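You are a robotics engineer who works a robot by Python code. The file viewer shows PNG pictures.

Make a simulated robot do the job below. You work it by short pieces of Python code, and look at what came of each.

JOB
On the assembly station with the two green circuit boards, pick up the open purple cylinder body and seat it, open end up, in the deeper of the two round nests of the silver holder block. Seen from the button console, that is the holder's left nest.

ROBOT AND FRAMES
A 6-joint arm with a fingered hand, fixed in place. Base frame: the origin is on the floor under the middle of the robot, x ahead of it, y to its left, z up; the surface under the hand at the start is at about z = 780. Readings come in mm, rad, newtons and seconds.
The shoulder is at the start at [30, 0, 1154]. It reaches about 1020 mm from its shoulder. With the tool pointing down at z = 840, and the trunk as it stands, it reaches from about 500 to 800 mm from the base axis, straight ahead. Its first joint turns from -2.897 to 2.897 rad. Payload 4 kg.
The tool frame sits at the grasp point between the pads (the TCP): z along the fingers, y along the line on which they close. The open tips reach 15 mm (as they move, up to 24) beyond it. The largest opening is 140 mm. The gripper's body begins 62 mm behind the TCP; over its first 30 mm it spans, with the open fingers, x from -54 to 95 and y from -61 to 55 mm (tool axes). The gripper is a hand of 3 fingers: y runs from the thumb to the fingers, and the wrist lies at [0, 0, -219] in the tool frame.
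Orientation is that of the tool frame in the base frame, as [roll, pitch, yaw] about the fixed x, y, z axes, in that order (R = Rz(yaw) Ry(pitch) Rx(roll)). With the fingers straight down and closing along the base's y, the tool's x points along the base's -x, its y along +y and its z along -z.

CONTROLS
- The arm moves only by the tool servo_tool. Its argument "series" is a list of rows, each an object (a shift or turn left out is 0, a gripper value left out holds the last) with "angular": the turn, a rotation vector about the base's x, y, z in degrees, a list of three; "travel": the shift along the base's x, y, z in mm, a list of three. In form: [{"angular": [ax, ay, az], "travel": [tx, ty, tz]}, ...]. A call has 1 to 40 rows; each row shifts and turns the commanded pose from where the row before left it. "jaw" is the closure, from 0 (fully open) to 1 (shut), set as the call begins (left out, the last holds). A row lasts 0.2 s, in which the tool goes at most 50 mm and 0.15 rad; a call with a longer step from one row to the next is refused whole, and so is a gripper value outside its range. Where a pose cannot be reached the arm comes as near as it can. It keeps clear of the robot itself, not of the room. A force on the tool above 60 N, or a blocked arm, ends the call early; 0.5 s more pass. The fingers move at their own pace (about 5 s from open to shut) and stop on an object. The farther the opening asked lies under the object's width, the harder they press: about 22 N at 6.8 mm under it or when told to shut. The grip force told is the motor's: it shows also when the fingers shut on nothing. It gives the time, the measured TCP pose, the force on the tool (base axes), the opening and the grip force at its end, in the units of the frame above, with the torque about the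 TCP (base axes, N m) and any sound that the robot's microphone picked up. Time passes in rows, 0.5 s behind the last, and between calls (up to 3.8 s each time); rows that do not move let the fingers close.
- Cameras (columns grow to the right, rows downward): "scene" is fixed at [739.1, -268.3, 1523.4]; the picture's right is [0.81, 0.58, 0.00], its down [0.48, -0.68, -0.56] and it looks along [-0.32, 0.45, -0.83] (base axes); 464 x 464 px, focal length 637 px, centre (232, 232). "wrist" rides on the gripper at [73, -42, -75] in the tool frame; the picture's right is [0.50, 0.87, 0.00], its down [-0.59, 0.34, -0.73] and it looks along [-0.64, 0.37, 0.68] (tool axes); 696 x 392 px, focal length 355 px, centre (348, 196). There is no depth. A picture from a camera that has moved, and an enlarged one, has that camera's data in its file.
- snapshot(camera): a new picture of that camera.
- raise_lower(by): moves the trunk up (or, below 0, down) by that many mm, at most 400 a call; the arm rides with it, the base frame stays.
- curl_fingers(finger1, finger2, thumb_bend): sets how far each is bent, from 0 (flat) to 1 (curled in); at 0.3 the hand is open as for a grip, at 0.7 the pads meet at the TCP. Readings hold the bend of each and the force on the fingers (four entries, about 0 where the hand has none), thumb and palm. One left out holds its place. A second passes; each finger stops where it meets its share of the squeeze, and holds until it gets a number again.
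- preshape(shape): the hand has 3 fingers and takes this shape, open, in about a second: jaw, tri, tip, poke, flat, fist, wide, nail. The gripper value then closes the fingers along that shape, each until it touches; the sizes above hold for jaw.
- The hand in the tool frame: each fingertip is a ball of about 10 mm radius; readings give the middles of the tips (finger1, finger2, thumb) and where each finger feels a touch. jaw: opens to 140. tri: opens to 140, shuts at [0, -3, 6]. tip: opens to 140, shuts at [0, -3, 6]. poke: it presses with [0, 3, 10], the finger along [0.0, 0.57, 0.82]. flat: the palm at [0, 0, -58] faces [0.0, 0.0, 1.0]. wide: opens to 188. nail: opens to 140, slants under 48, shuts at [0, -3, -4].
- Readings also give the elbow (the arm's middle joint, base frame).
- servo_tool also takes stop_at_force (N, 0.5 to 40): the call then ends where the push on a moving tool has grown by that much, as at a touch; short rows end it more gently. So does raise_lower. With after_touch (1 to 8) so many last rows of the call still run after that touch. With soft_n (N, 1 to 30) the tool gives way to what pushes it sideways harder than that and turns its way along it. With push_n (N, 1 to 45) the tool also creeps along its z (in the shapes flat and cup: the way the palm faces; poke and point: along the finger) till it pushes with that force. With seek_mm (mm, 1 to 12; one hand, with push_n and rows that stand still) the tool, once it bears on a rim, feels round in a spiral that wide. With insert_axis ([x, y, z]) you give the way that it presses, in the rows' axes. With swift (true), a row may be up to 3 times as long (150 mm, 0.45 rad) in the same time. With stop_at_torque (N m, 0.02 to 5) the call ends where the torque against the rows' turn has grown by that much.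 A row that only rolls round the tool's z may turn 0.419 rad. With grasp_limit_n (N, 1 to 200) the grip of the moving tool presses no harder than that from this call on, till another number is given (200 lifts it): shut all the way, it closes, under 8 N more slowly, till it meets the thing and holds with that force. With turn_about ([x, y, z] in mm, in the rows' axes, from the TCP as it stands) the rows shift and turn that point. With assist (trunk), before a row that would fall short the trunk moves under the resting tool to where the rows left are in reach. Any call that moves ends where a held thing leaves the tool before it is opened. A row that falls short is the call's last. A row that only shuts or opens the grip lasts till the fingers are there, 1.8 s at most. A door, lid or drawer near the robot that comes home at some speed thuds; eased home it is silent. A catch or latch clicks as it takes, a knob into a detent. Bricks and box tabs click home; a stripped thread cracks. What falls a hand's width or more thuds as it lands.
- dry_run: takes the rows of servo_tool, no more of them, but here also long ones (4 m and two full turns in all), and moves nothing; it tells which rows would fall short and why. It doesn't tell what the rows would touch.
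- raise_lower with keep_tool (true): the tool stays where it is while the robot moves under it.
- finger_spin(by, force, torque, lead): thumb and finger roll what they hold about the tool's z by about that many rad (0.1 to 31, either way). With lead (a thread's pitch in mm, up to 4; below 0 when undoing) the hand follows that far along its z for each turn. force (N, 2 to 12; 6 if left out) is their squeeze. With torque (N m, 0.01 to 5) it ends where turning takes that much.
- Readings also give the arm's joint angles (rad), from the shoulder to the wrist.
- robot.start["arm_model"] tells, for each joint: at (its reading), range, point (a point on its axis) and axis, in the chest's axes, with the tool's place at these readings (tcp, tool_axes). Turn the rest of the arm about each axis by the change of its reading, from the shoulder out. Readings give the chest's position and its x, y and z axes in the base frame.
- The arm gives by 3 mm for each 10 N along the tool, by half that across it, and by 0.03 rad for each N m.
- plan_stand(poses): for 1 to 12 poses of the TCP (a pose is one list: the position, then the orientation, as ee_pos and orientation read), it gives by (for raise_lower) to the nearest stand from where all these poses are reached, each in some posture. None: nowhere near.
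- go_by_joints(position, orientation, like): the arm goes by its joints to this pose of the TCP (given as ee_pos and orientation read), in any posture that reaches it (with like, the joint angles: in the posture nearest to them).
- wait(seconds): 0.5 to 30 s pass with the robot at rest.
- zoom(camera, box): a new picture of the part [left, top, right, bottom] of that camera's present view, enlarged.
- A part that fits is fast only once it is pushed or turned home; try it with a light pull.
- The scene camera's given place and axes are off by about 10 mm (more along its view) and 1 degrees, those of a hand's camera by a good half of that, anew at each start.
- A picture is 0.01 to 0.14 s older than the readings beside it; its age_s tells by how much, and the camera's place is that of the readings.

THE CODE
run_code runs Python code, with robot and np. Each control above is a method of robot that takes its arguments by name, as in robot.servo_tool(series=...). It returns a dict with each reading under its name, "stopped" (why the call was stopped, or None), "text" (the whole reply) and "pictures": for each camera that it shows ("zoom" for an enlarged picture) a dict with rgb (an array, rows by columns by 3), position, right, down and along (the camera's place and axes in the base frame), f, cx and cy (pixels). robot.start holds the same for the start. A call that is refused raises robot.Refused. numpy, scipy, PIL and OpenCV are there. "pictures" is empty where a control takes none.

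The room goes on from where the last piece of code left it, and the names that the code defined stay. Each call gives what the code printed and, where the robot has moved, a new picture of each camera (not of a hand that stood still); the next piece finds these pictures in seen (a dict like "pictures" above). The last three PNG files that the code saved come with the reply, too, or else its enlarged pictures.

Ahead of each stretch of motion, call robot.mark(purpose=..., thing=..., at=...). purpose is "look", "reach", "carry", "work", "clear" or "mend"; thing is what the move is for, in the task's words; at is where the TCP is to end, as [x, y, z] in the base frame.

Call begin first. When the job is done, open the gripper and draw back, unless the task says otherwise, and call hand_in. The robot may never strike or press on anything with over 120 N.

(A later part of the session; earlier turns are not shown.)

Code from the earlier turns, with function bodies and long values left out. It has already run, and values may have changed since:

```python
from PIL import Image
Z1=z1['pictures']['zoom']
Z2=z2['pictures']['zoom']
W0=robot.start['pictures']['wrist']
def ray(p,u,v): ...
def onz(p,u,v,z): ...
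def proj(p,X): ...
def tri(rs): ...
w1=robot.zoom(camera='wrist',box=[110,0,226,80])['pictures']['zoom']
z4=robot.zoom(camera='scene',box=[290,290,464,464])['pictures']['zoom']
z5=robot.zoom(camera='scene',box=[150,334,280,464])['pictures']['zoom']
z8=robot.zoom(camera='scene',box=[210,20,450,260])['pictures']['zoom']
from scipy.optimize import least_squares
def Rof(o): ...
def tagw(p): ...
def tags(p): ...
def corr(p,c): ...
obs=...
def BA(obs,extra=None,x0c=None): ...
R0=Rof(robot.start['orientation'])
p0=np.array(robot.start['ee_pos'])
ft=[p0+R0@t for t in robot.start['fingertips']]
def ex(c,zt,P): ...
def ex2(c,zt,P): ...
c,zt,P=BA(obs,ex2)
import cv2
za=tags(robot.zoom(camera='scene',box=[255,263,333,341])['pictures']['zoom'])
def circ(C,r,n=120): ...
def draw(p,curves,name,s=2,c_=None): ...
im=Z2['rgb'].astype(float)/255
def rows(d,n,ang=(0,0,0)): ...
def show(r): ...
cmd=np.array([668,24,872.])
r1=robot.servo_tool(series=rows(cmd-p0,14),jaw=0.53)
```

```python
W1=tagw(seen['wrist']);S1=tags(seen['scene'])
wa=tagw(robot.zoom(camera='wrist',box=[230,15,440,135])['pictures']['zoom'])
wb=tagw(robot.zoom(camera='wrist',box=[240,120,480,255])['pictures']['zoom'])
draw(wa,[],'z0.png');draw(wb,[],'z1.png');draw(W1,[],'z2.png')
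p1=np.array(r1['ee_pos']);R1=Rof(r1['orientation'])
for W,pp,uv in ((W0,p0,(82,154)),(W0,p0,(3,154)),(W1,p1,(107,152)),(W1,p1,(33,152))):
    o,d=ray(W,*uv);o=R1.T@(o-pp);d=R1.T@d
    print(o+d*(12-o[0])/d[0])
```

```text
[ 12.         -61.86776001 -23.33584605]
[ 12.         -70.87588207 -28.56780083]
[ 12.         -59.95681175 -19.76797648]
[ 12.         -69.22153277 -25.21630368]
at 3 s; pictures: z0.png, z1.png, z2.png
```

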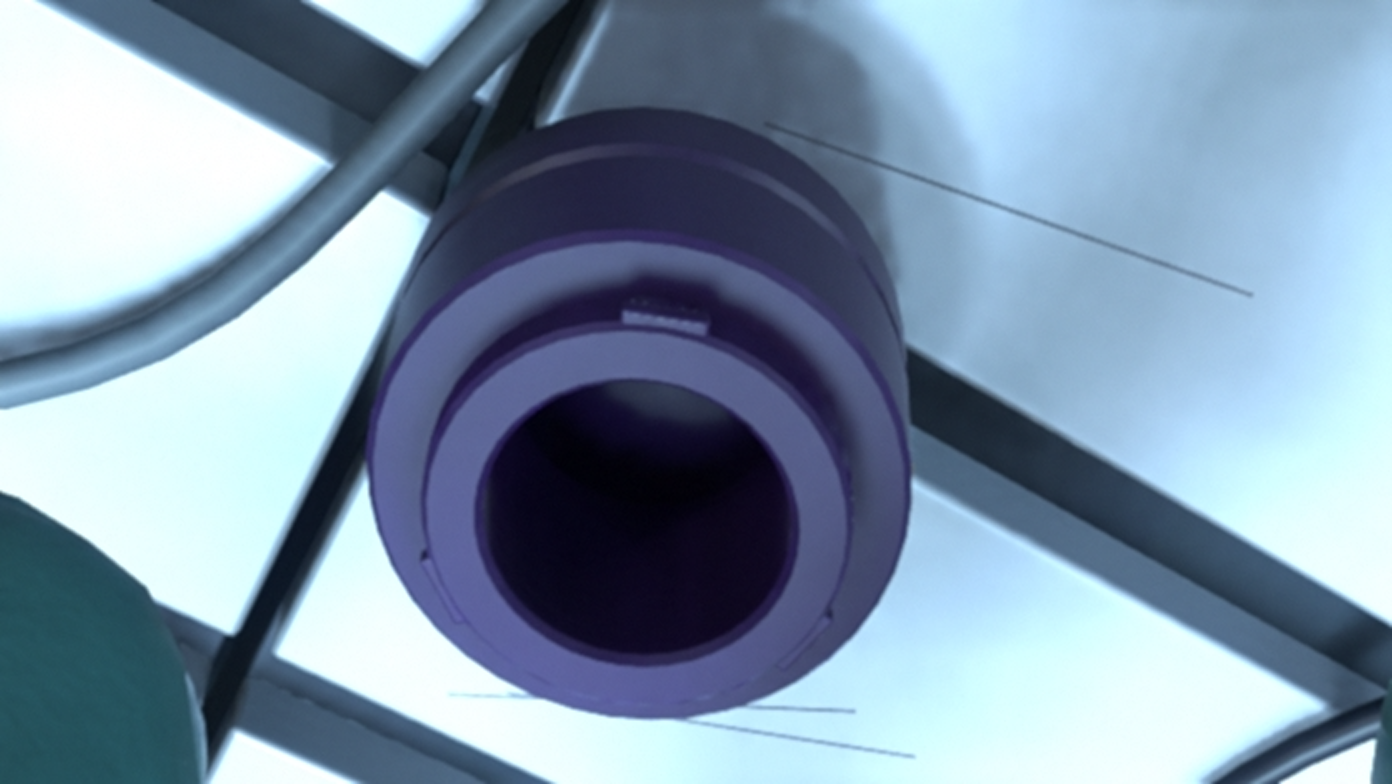

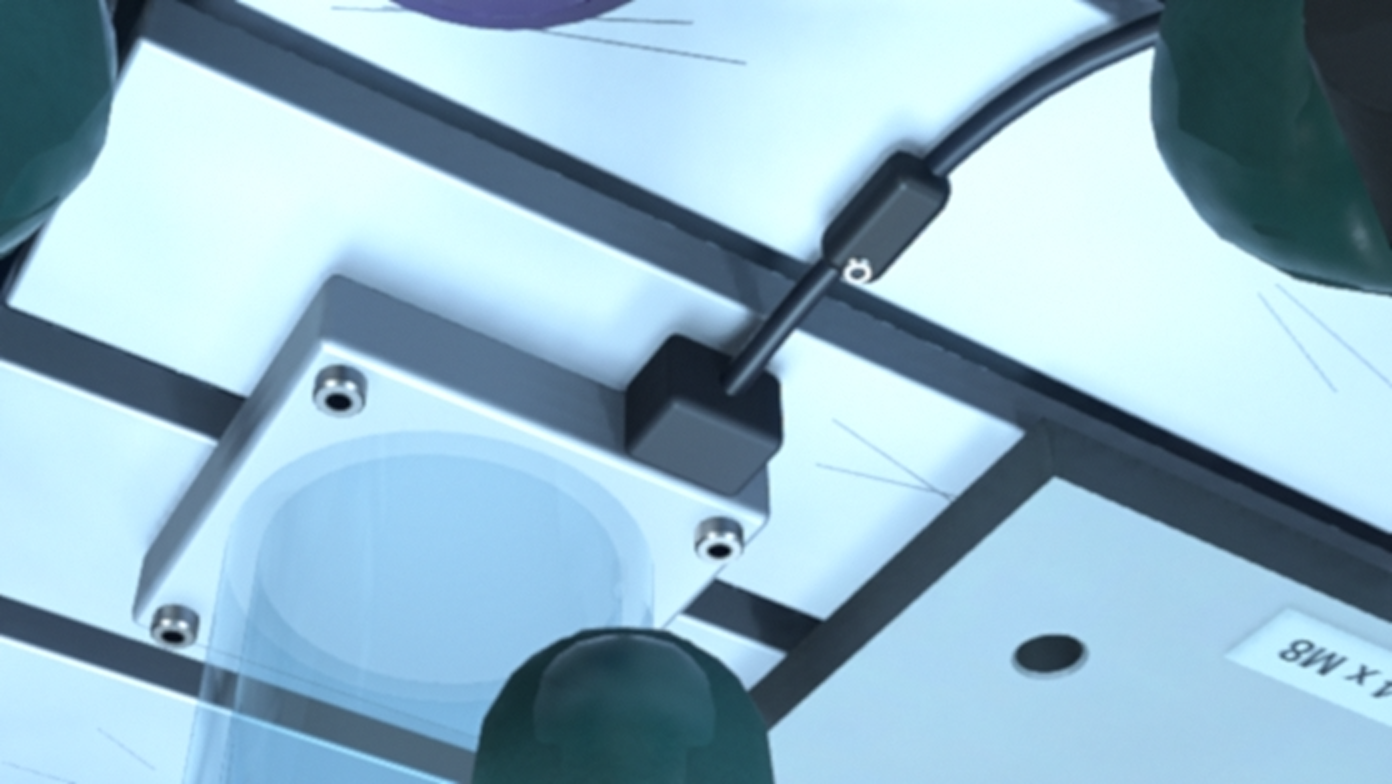

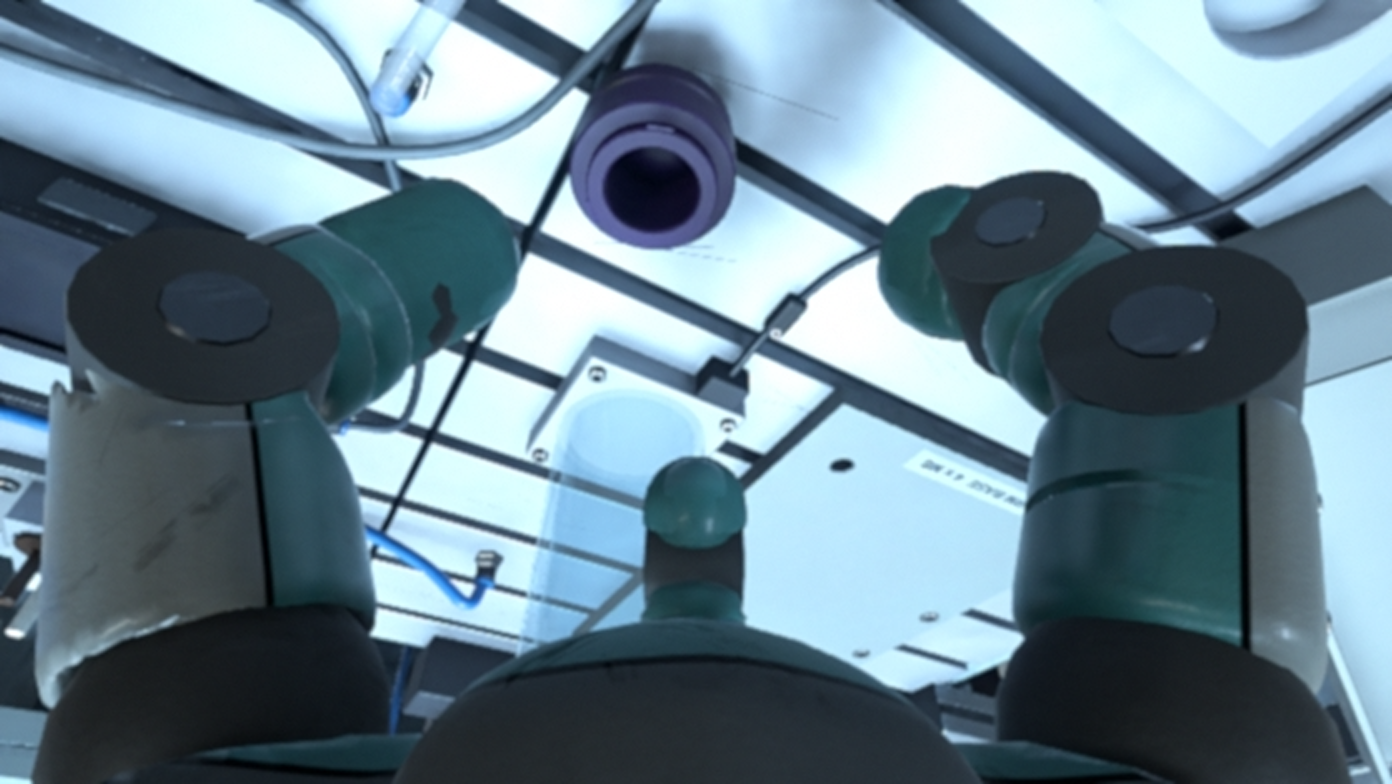

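```python
def H(p,u,v): return (p,u/2,v/2)
obs['body']=[(Z2,238.6,210.6),(w1,294,76),H(wa,637,525)]
obs['ring'].append(H(wb,857,271))
obs['T1'].append(H(wa,448,694));obs['T2'].append(H(wa,915,757));obs['T3'].append(H(wa,855,711))
obs['T6']=[(Z2,193.5,30),H(wa,1253,295)]
obs['T7']=[(Z2,130,203),H(wa,765,123)]
obs['hole'].append(H(wb,1050,656))
obs['s1'].append(H(wb,719,549));obs['s2'].append(H(wb,339,400));obs['s3'].append(H(wb,173,635))
obs['lug']=[(Z2,100+226/4,100+370/4),H(wa,665,321)]
c,zt,P=BA(obs,ex)
```

```text
cal [ -4.67 -12.08  14.73   0.63  -0.16   0.78   2.     2.25  -4.46   0.05
  -0.17  -0.49] zt 777.0 4.1 cost 12.557375427233108
body [674.8  20.  801.6] [2.2 3.2 4.1] [[-0.9, 0.4], [0.1, 0.8], [0.2, -0.1]]
ring [710.7  81.7 783.3] [2.3 3.3 4.1] [[0.5, 0.2], [0.3, -1.1], [-0.2, 1.0]]
T1 [712.4  19.3 777.1] [2.3 3.2 4.1] [[0.1, 0.4], [0.1, -0.6], [0.3, 0.4]]
T2 [697.2  58.8 777. ] [2.3 3.3 4.1] [[0.3, -0.3], [-0.0, -0.6], [-0.3, 0.4]]
T3 [695.6  51.5 777.1] [2.3 3.3 4.1] [[0.1, 0.3], [0.3, -0.8], [0.0, 0.6]]
hole [750.8 140.1 787. ] [2.4 3.4 4.2] [[-0.1, 0.5], [-0.0, 0.1], [0.3, 0.1]]
s1 [749.5  88.1 791.6] [2.4 3.3 4.1] [[-0.7, -0.2], [-0.2, 1.7], [-0.0, -0.8]]
s2 [749.7  38.6 791.1] [2.4 3.3 4.2] [[-0.1, -0.5], [-0.5, 1.5], [0.2, -1.0]]
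s3 [799.2  38.1 791.4] [2.5 3.4 4.2] [[-0.5, -0.3], [-0.2, 1.6], [-0.1, -0.9]]
sl1 [589.6 191.4 808.7] [2.3 3.3 4.1] [[0.4, -0.2], [-0.1, -0.3]]
sl2 [634.2 170.1 809.4] [2.3 3.3 4.1] [[0.7, -0.4], [-0.3, -0.7]]
T4 [589.8 191.  777.1] [2.4 3.3 4.1] [[0.5, -0.1], [-0.0, -0.4]]
T5 [634.2 170.2 777. ] [2.4 3.3 4.1] [[-0.2, -0.5], [-0.5, 0.2]]
l1 [566.8 280.9 815.4] [2.6 3.5 4.4] [[-0.8, 0.8], [0.5, 0.8]]
l2 [581.1 280.9 815.8] [2.6 3.5 4.3] [[0.1, -0.1], [-0.1, -0.1]]
d1 [526.3 348.4 805.8] [2.8 4.  4.9] [[-0.1, 0.1], [0.1, 0.1]]
d2 [487.9 348.8 806. ] [2.8 4.3 5.3] [[0.1, -0.1], [-0.1, -0.1]]
T6 [646.8  57.7 777.1] [2.2 3.2 4.1] [[-0.0, 0.3], [0.2, 0.0]]
T7 [654.5  18.6 777. ] [2.2 3.2 4.1] [[-0.3, 0.1], [0.1, 0.2]]
lug [660.1  14.4 801.8] [2.2 3.2 4. ] [[0.6, -0.5], [-0.3, -0.4]]
at 3 s; pictures: none, as the robot has not moved
```

```python
def sph(p,C,r,c_,n=60):
    o=corr(p,c_)['position'];d=C-o;L=np.linalg.norm(d);d/=L
    a=np.cross(d,[0,0,1.]);a/=np.linalg.norm(a);b=np.cross(d,a)
    t=np.linspace(0,2*np.pi,n)[:,None]
    return C-d*r*r/L+r*np.sqrt(1-r*r/L/L)*(a*np.cos(t)+b*np.sin(t))
wc=tagw(robot.zoom(camera='wrist',box=[160,75,540,290])['pictures']['zoom'])
wc['rgb']=((wc['rgb']/255.)**0.6*255).astype(np.uint8)
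ft1=[p1+R1@t for t in ([37.3,21.7,6],[-37.3,21.7,6],[0,-43.1,6])]
draw(wc,[sph(wc,t,10,c) for t in ft1],'z0.png')
draw(wc,[sph(wc,t,10,c*0) for t in ft1],'z1.png',c_=c*0)
```

```text
at 3 s; pictures: z0.png, z1.png
```

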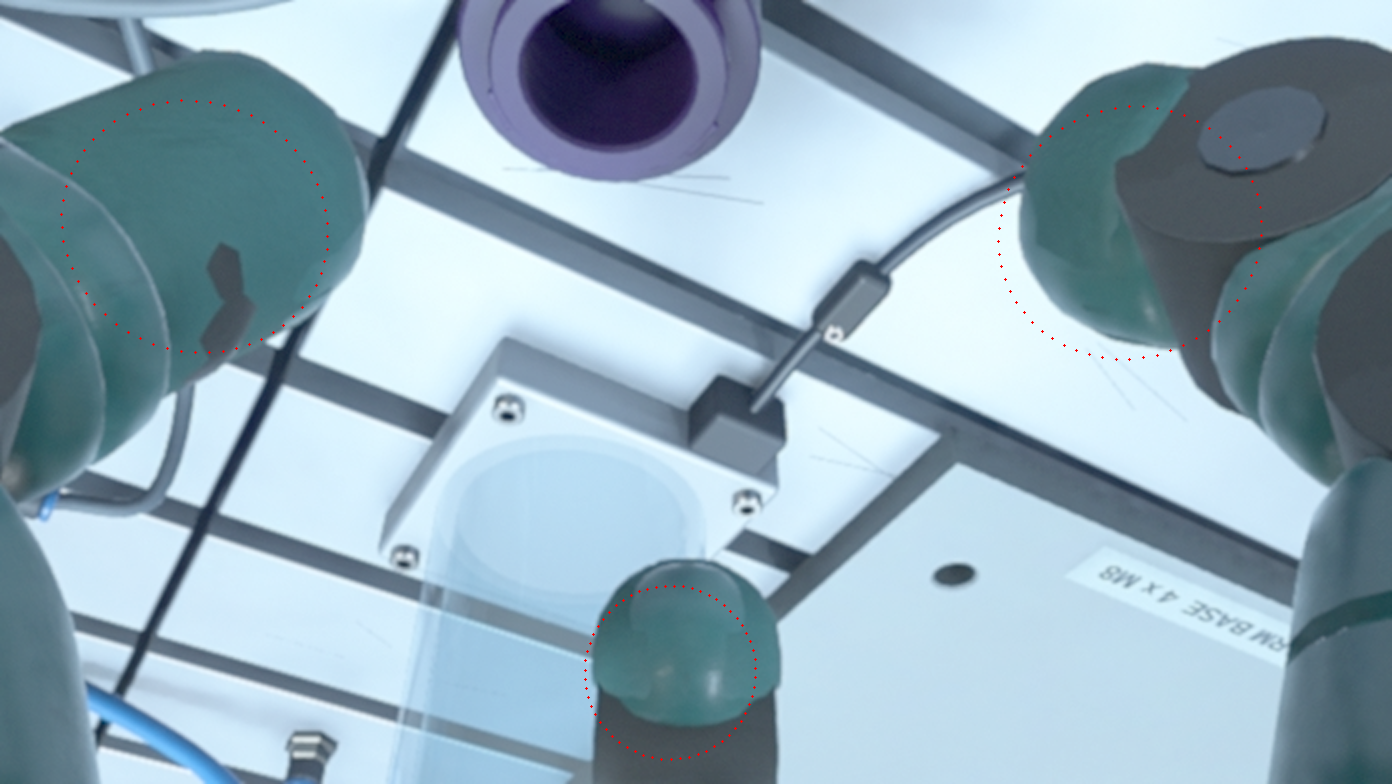

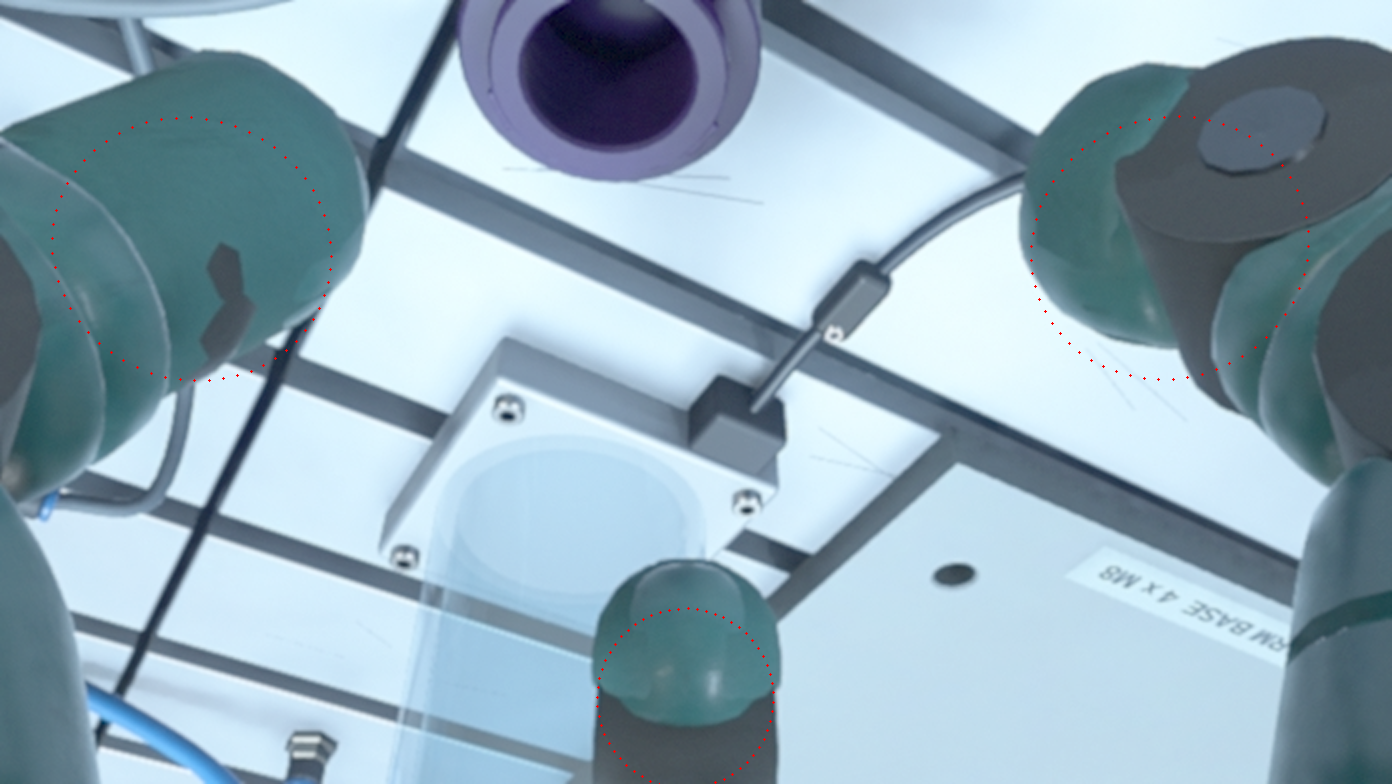

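```python
sil={2:[(215,50),(260,60),(300,85),(340,120),(362,165),(367,205),(355,260),(325,298)],
0:[(1150,63),(1100,77),(1060,108),(1030,155),(1019,210),(1030,260),(1065,308),(1120,340)],
1:[(688,559),(640,573),(607,608),(593,660),(735,573),(768,610),(781,660)]}
def sild(c):
    q=corr(wc,c);out={}
    for k,pts in sil.items():
        out[k]=np.array([np.linalg.norm(np.cross(ft1[k]-q['position'],ray(q,u/2,v/2)[1])) for u,v in pts])
    return out
def ex3(c,zt,P):
    d=sild(c);f=np.r_[d[0],d[1]]
    return ex(c,zt,P)+list((f-f.mean())/.4)+list((d[2]-d[2].mean())/.4)+[(f.mean()-10.3)/.7]
c,zt,P=BA(obs,ex3);print(sild(c))
B=P['body']
cur=[circ(B,15.3),circ(B,11.5),circ(B-[0,0,4],19.3),circ(B-[0,0,4.7],20),circ([B[0],B[1],zt+.7],20)]
draw(wa,cur,'z0.png');draw(Z2,cur,'z1.png')
```

```text
cal [ -5.18 -12.1   12.6    0.52  -0.     0.65  -0.24   4.6   -3.34   0.08
  -0.11  -0.53] zt 777.7 1.1 cost 15.290237502031921
body [677.9  19.4 802.4] [0.7 0.5 1.2] [[-0.5, 0.4], [-0.1, 0.5], [0.3, -0.1]]
ring [713.8  81.2 784. ] [0.9 0.7 1.1] [[0.4, 0.3], [0.3, -1.1], [-0.2, 1.0]]
T1 [715.6  18.7 777.8] [0.8 0.6 1.2] [[0.1, 0.5], [0.1, -0.7], [0.4, 0.5]]
T2 [700.3  58.3 777.7] [0.8 0.7 1.1] [[0.2, -0.2], [0.1, -0.6], [-0.3, 0.5]]
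T3 [698.8  51.  777.8] [0.8 0.7 1.1] [[0.1, 0.4], [0.3, -0.8], [0.0, 0.6]]
hole [753.9 139.7 787.7] [1.1 1.  1.1] [[-0.3, 0.7], [0.1, 0.2], [0.2, 0.1]]
s1 [752.7  87.7 792.3] [1.1 0.8 1.1] [[-0.9, -0.1], [-0.1, 1.8], [0.0, -0.8]]
s2 [752.9  38.1 791.8] [1.  0.6 1.2] [[-0.1, -0.4], [-0.5, 1.5], [0.2, -1.0]]
s3 [802.5  37.7 792.1] [1.2 0.7 1.2] [[-0.7, -0.1], [-0.2, 1.7], [0.0, -0.8]]
sl1 [592.6 190.7 809.6] [0.9 1.  1.5] [[0.4, -0.2], [-0.2, -0.4]]
sl2 [637.1 169.5 810.3] [0.9 1.  1.4] [[0.7, -0.4], [-0.3, -0.7]]
T4 [592.8 190.4 777.7] [1.  1.1 1.2] [[0.4, -0.1], [-0.1, -0.3]]
T5 [637.3 169.7 777.7] [1.  1.  1.2] [[-0.3, -0.4], [-0.4, 0.3]]
l1 [569.6 280.3 816.2] [1.2 1.6 2. ] [[-0.8, 0.8], [0.5, 0.8]]
l2 [583.9 280.3 816.6] [1.2 1.5 1.9] [[0.1, -0.1], [-0.0, -0.1]]
d1 [529.1 348.  806.2] [1.4 2.4 2.9] [[-0.1, 0.1], [0.1, 0.1]]
d2 [490.6 348.5 806.2] [1.4 3.  3.6] [[0.2, -0.2], [-0.1, -0.2]]
T6 [649.9  57.1 777.7] [0.7 0.7 1.2] [[-0.0, 0.2], [0.1, 0.0]]
T7 [657.7  17.9 777.7] [0.6 0.6 1.2] [[-0.2, 0.1], [0.1, 0.1]]
lug [663.2  13.7 802.7] [0.7 0.5 1.3] [[0.8, -0.7], [-0.4, -0.5]]
{2: array([11.26744406, 11.21730191, 10.96071952, 11.31218186, 11.37619952,
       11.35270088, 11.37862891, 11.1785507 ]), 0: array([10.91748757, 11.04474679, 10.90400598, 10.74575585, 10.68798662,
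       10.62914369, 10.71118937, 11.10755453]), 1: array([10.97190426, 10.88836352, 10.80408338, 11.02389227, 10.85020649,
       10.62719882, 10.83769676])}
at 3 s; pictures: z0.png, z1.png
```

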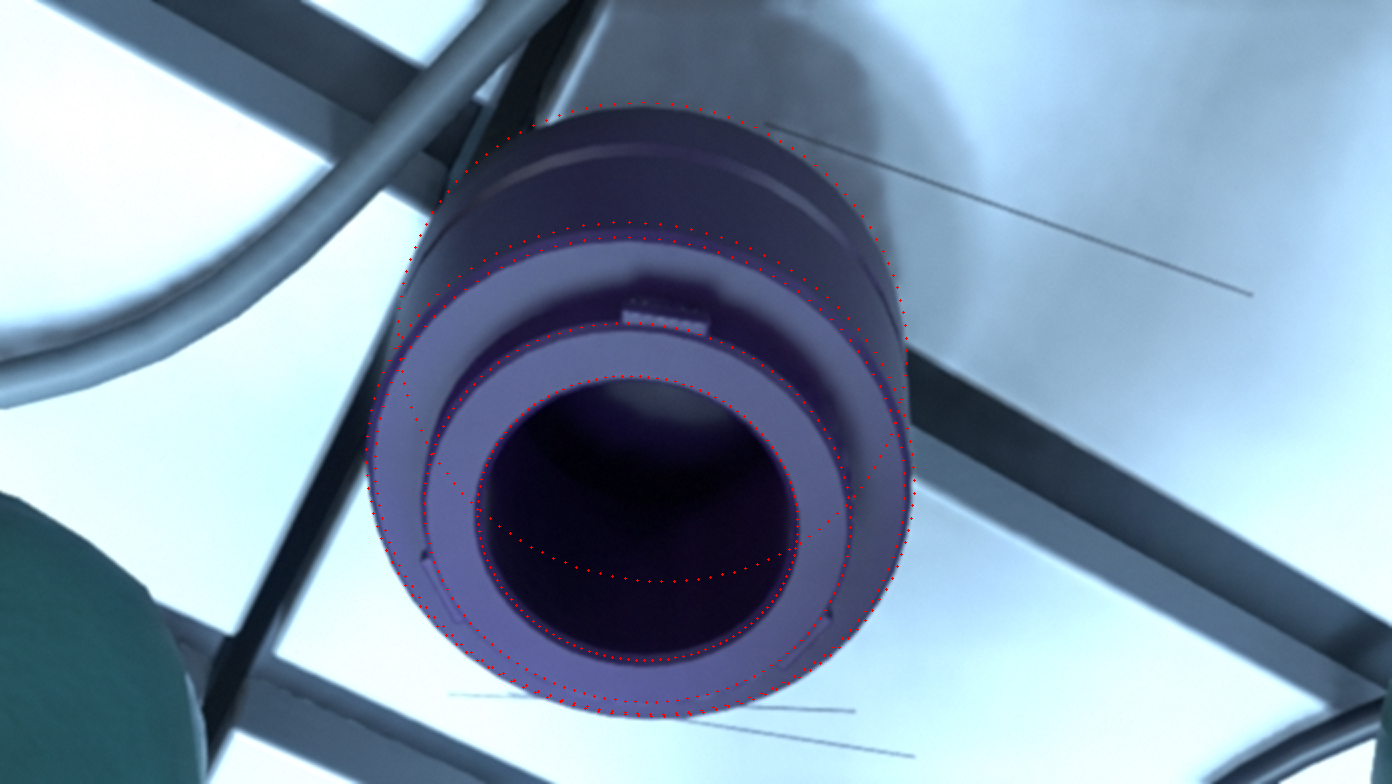

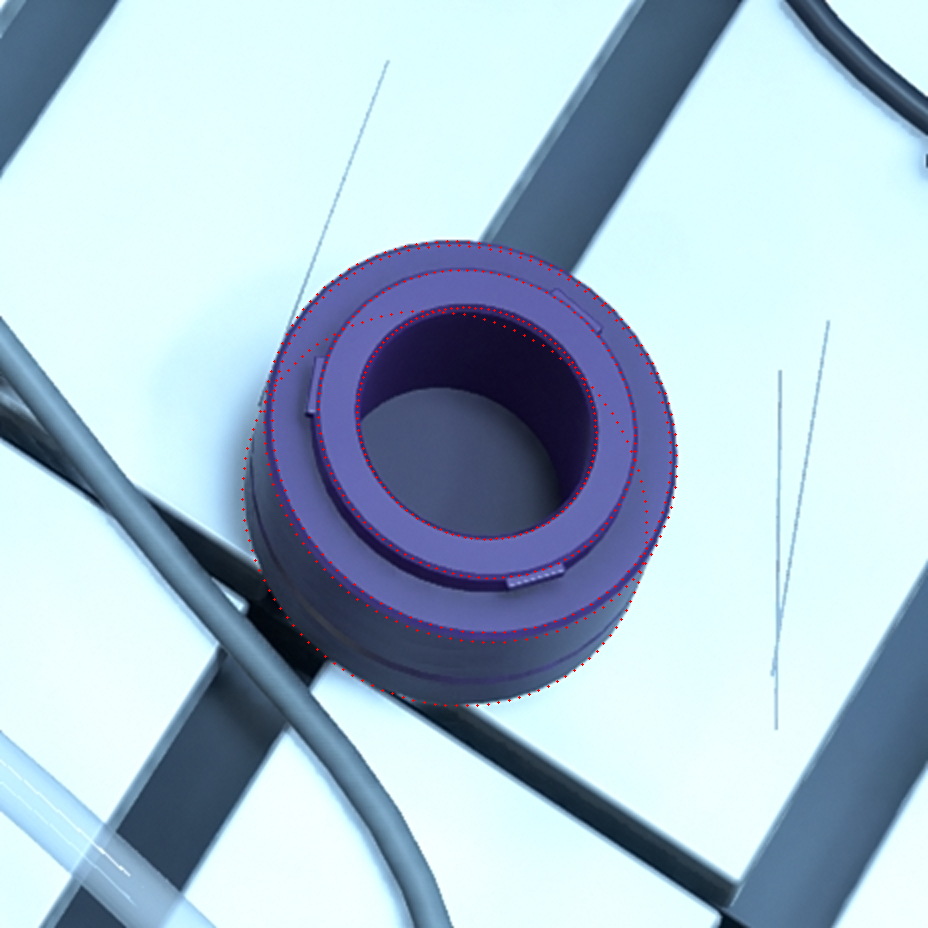

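```python
print('fitting',tri([ray(corr(z4,c),90,438),ray(corr(W1,c),196,48)]))
for z in (779,782,786):
    print(z,[onz(corr(Z2,c),u/2,v/2,z).round(1).tolist() for u,v in ((130,505),(230,630),(330,730),(400,840))])
    print(z,[onz(corr(wa,c),u/2,v/2,z).round(1).tolist() for u,v in ((500,30),(400,135),(300,235),(150,335))])
print('holder corner',tri([ray(corr(za,c),857/2,396/2),ray(corr(W1,c),1272/2,148/2)]))
def fitc(p,pts,z,c_=None,s=2):
    q=corr(p,c if c_ is None else c_)
    X=np.array([onz(q,u/s,v/s,z)[:2] for u,v in pts])
    r=least_squares(lambda x:np.linalg.norm(X-x[:2],axis=1)-x[2],np.r_[X.mean(0),20])
    return r.x.round(2),np.abs(r.fun).max().round(2)
rim=[(470,274),(380,290),(310,343),(274,430),(290,520),(365,603),(490,638),(600,609),(665,540),(685,460),(650,360),(570,297)]
flo=[(460,338),(380,353),(310,405),(540,352),(610,395),(655,460),(667,520)]
for z in (790,795,800,805): print(z,fitc(za,rim,z))
for z in (780,785,790): print(z,fitc(za,flo,z))
```

```text
fitting (array([692.78138688, -40.48675495, 791.34100344]), [np.float64(0.04204147877825786), np.float64(0.04204147877814731)])
779 [[652.3, 1.4, 779.0], [666.9, -3.8, 779.0], [679.9, -6.7, 779.0], [690.9, -12.1, 779.0]]
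779 [[661.1, -1.8, 779.0], [671.5, -4.9, 779.0], [682.3, -8.5, 779.0], [695.7, -15.6, 779.0]]
782 [[652.6, 0.3, 782.0], [667.1, -4.8, 782.0], [680.1, -7.7, 782.0], [691.0, -13.1, 782.0]]
782 [[659.9, -2.0, 782.0], [670.1, -5.1, 782.0], [680.7, -8.6, 782.0], [694.0, -15.6, 782.0]]
786 [[653.0, -1.0, 786.0], [667.4, -6.2, 786.0], [680.4, -9.1, 786.0], [691.2, -14.4, 786.0]]
786 [[658.4, -2.4, 786.0], [668.3, -5.4, 786.0], [678.7, -8.8, 786.0], [691.6, -15.7, 786.0]]
holder corner (array([598.34760607, 124.47949782, 810.93718236]), [np.float64(0.26416062832896836), np.float64(0.26416062832906)])
790 (array([564.7, 106.2,  22.3]), np.float64(0.15))
795 (array([565.8 , 103.7 ,  22.14]), np.float64(0.14))
800 (array([566.9 , 101.21,  21.99]), np.float64(0.14))
805 (array([567.99,  98.72,  21.84]), np.float64(0.14))
780 (array([565.49, 104.75,  21.41]), np.float64(0.07))
785 (array([566.56, 102.31,  21.26]), np.float64(0.07))
790 (array([567.64,  99.86,  21.12]), np.float64(0.07))
at 3 s; pictures: none, as the robot has not moved
```

```python
tgt=np.array([677.9,19.4,800.3])
robot.mark(purpose='reach',thing='open purple cylinder body',at=tgt.tolist())
def path(pts):
    d=np.diff(np.array(pts),axis=0)
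    return [{'travel':x.tolist()} for x in d]
def sm(t): t=np.clip(t,0,1);return t*t*(3-2*t)
d=tgt-p1
t=np.linspace(0,1,10)
pts=np.stack([d[0]*sm(t/.65),d[1]*sm(t/.65),d[2]*sm(t)],1)
r2=robot.servo_tool(series=path(pts),jaw=0.62)
show(r2)
p2=np.array(r2['ee_pos']);R2=Rof(r2['orientation'])
wd=tagw(robot.zoom(camera='wrist',box=[190,75,510,255])['pictures']['zoom'])
wd['rgb']=((wd['rgb']/255.)**0.6*255).astype(np.uint8)
draw(wd,cur,'z0.png')
```

```text
clock: 5.5
ee_pos: [678.7, 18.2, 800.1]
orientation: [-3.138, 0.0, 3.14]
force: [0.0, 2.2, 2.3]
wrist_torque: [-0.18, 0.02, 0.04]
gripper_width: 53.1
grasp_force: 0.0
shape: jaw
bend: [0.55, 0.55, 0.55]
finger forces: [0.1, 0.1, 0.0, 0.0, 3.3, 0.1]
fingertips: [[31.8, 18.0, 5.7], [-32.1, 17.8, 5.1], [0.1, -36.5, 5.1]]
touch: [-, -, [1.7, -57.0, -5.3]]
joint angles: [-0.03, 1.21, 0.0, 2.471, -0.003, 1.571, -1.541]
elbow: [369.5, 9.7, 1282.9]
joints allow a turn about the tool's z of: [4.538, -1.396]
trunk travel left (down, up): [-153.0, 437.0]
chest position: [0.7, 0.7, 1153.6]
chest axes: [[1.0, 0.0002, -0.0001], [-0.0002, 1.0, -0.0002], [0.0001, 0.0002, 1.0]]
at 5 s; pictures: scene, wrist, z0.png
```

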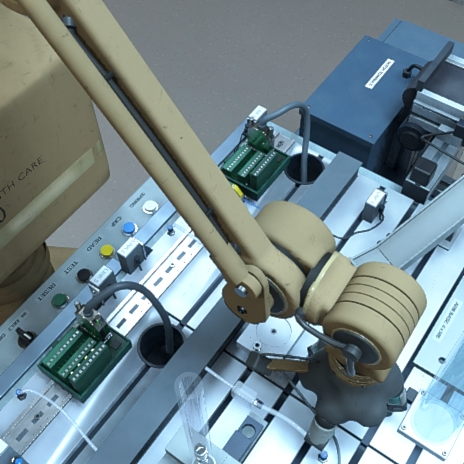

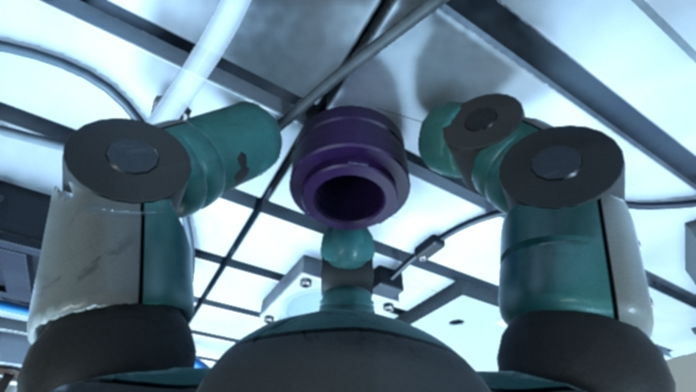

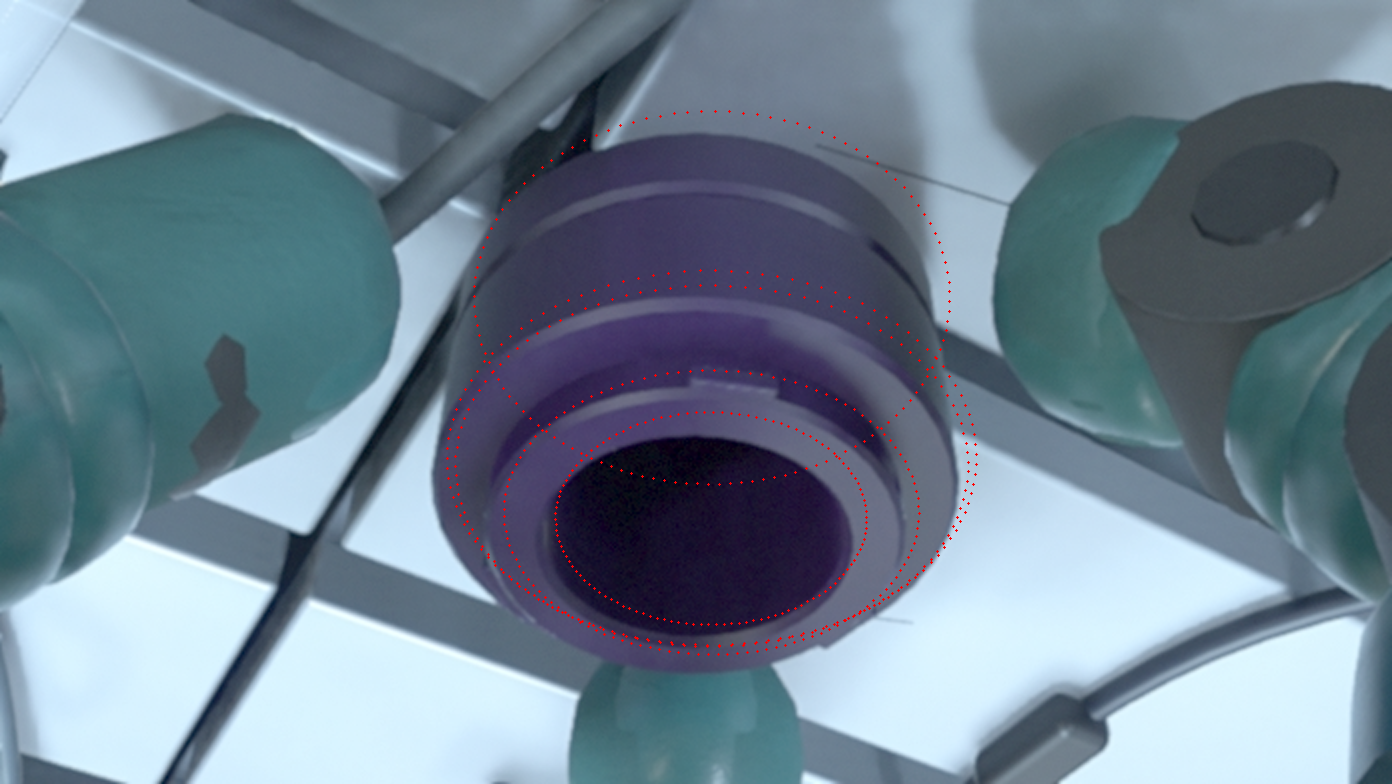

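```python
robot.mark(purpose='reach',thing='open purple cylinder body',at=tgt.tolist())
r3=robot.servo_tool(series=[{'travel':[0,0,0]}]*3,jaw=1.0,grasp_limit_n=10)
show(r3)
p3=np.array(r3['ee_pos']);R3=Rof(r3['orientation'])
def gam(p,g=.6): p['rgb']=((p['rgb']/255.)**g*255).astype(np.uint8);return p
we=gam(tagw(robot.zoom(camera='wrist',box=[190,75,510,255])['pictures']['zoom']))
draw(we,[],'z0.png')
```

```text
clock: 7.2
ee_pos: [678.1, 15.9, 800.8]
orientation: [-3.138, 0.0, 3.139]
force: [0.8, -5.7, 1.1]
mean force: [-0.04, -2.21, 1.26]
wrist_torque: [-0.13, 0.02, -0.03]
gripper_width: 34.0
grasp_force: 10.0
shape: jaw
bend: [0.62, 0.61, 0.6]
finger forces: [8.5, 8.0, 0.0, 0.1, 15.4, 0.0]
fingertips: [[21.9, 12.4, 4.5], [-24.0, 14.9, 5.1], [0.4, -30.2, 6.9]]
touch: [[16.0, 8.0, 4.4], [-16.7, 10.6, 4.1], [-1.6, -25.3, 12.6]]
joint angles: [-0.028, 1.21, 0.0, 2.473, -0.005, 1.571, -1.541]
elbow: [371.7, 7.6, 1282.3]
joints allow a turn about the tool's z of: [4.538, -1.396]
trunk travel left (down, up): [-153.0, 437.0]
chest position: [0.8, 0.0, 1153.6]
chest axes: [[1.0, -0.0002, -0.0002], [0.0002, 1.0, 0.0003], [0.0002, -0.0003, 1.0]]
at 7 s; pictures: scene, wrist, z0.png
```

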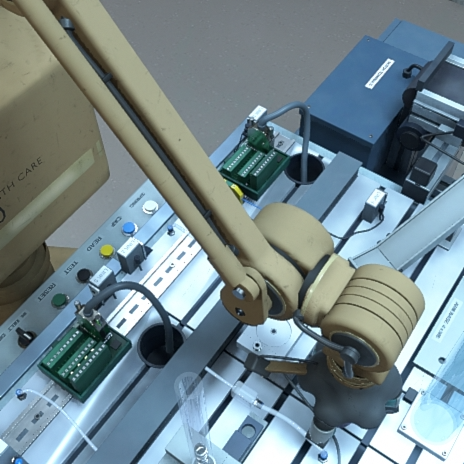

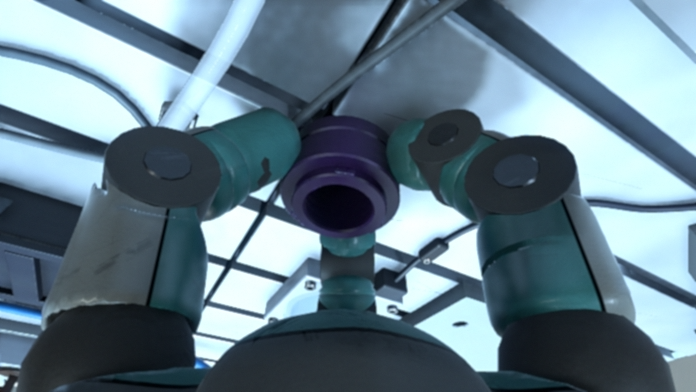

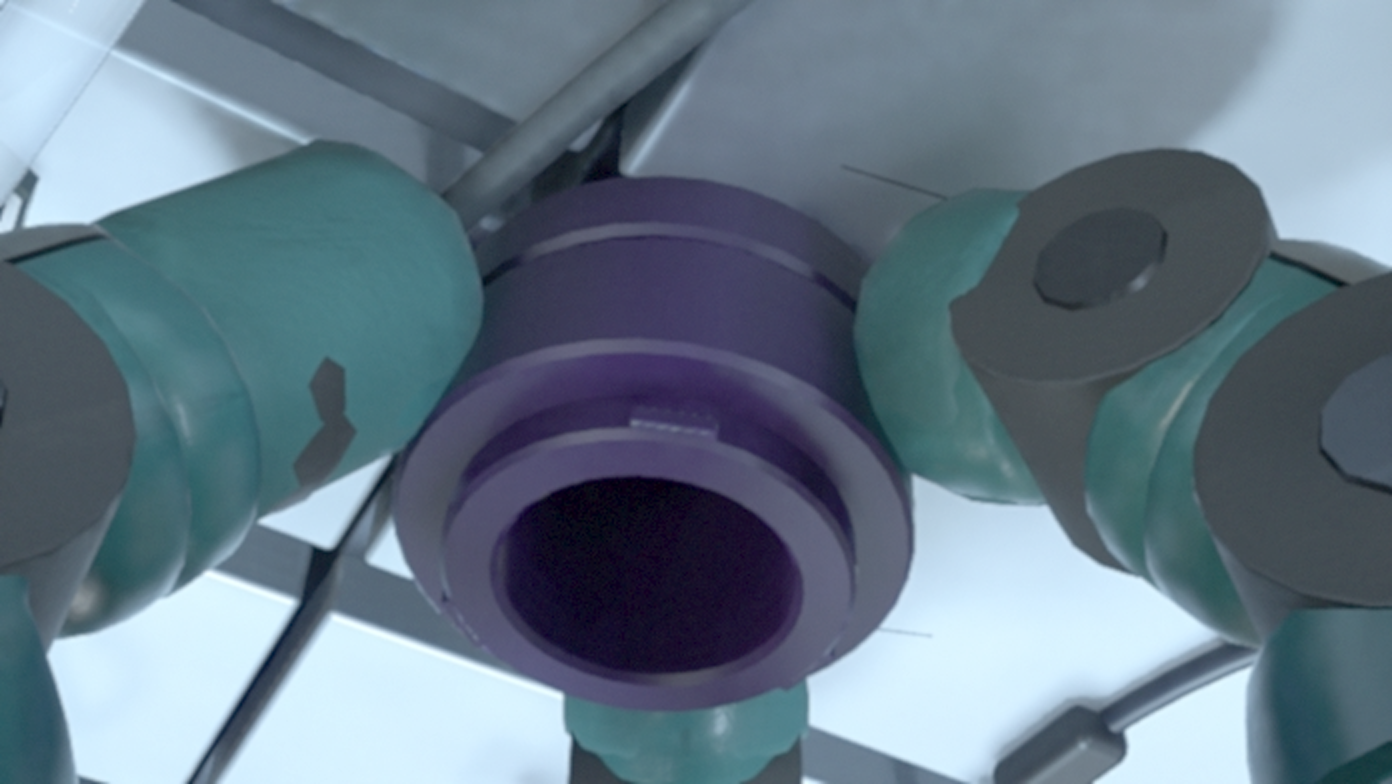

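```python
robot.mark(purpose='carry',thing='open purple cylinder body',at=[569,97,828])
d=np.array([569.3,97,850])-np.array([678.4,18.2,800.3])
t=np.linspace(0,1,19)
h=sm((t-.25)/.7)
pts=np.stack([d[0]*h,d[1]*h,60*sm(t/.55)+(d[2]-60)*sm((t-.65)/.35)],1)
print(pts.round(1))
r4=robot.servo_tool(series=path(pts))
show(r4)
p4=np.array(r4['ee_pos']);R4=Rof(r4['orientation'])
wf=gam(tagw(robot.zoom(camera='wrist',box=[140,15,560,251])['pictures']['zoom']),.8)
draw(wf,[circ([569.3,95.7,811],21.65)],'z0.png')
```

```text
[[  -0.     0.     0. ]
 [  -0.     0.     1.7]
 [  -0.     0.     6.4]
 [  -0.     0.    13.2]
 [  -0.     0.    21.5]
 [  -0.5    0.4   30.5]
 [  -4.3    3.1   39.4]
 [ -11.2    8.1   47.6]
 [ -20.6   14.9   54.2]
 [ -31.8   23.    58.6]
 [ -44.2   31.9   60. ]
 [ -57.1   41.3   60. ]
 [ -69.9   50.5   59.9]
 [ -82.    59.2   58.9]
 [ -92.5   66.8   56.9]
 [-101.    73.    54.5]
 [-106.8   77.1   52.2]
 [-109.1   78.8   50.4]
 [-109.1   78.8   49.7]]
clock: 11.3
ee_pos: [570.1, 97.1, 847.8]
orientation: [3.14, -0.001, -3.141]
force: [-0.5, 0.5, -0.1]
wrist_torque: [0.01, -0.03, 0.0]
gripper_width: 35.4
grasp_force: 6.9
shape: jaw
bend: [0.61, 0.6, 0.6]
finger forces: [5.1, 6.8, 0.1, 0.0, 9.8, 0.0]
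fingertips: [[22.3, 12.7, 5.6], [-24.0, 14.9, 5.1], [0.2, -29.0, 6.0]]
touch: [[15.7, 9.2, 5.0], [-18.0, 10.2, 4.9], [-1.3, -21.3, 6.4]]
joint angles: [-0.178, 0.944, 0.0, 2.669, 0.0, 1.571, -1.393]
elbow: [319.6, 50.4, 1364.6]
joints allow a turn about the tool's z of: [4.363, -1.571]
trunk travel left (down, up): [-153.0, 437.0]
chest position: [0.9, 0.6, 1153.6]
chest axes: [[1.0, 0.0, -0.0003], [0.0, 1.0, -0.0001], [0.0003, 0.0001, 1.0]]
at 11 s; pictures: scene, wrist, z0.png
```

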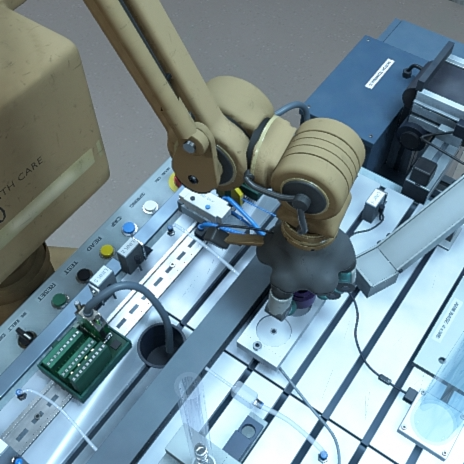

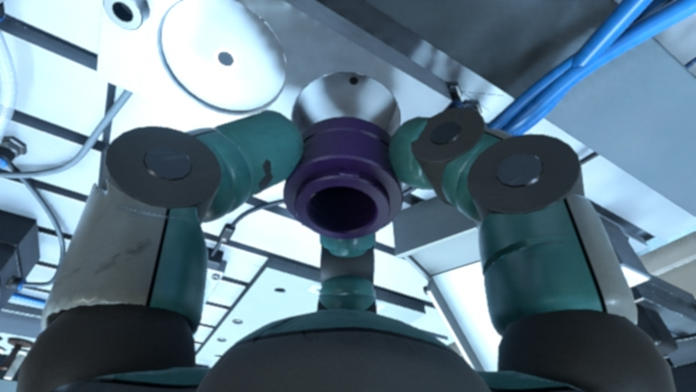

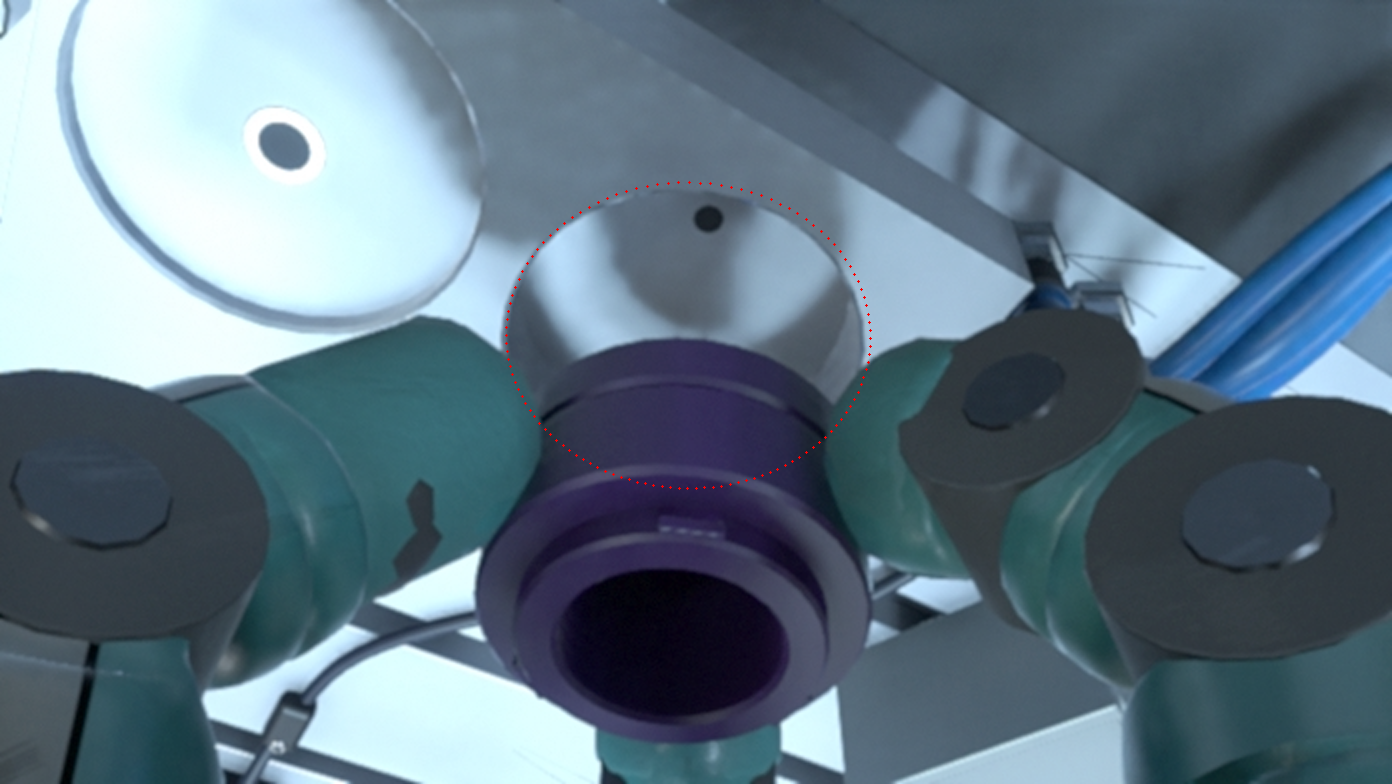

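```python
W4=tagw(seen['wrist'])
wg=gam(tagw(robot.zoom(camera='wrist',box=[262,62,432,158])['pictures']['zoom']),.7)
wh=gam(tagw(robot.zoom(camera='wrist',box=[260,146,430,242])['pictures']['zoom']),.5)
sb=tags(robot.zoom(camera='scene',box=[255,263,333,341])['pictures']['zoom'])
draw(wg,[],'z0.png');draw(wh,[],'z1.png');draw(sb,[],'z2.png')
```

```text
at 11 s; pictures: z0.png, z1.png, z2.png
```

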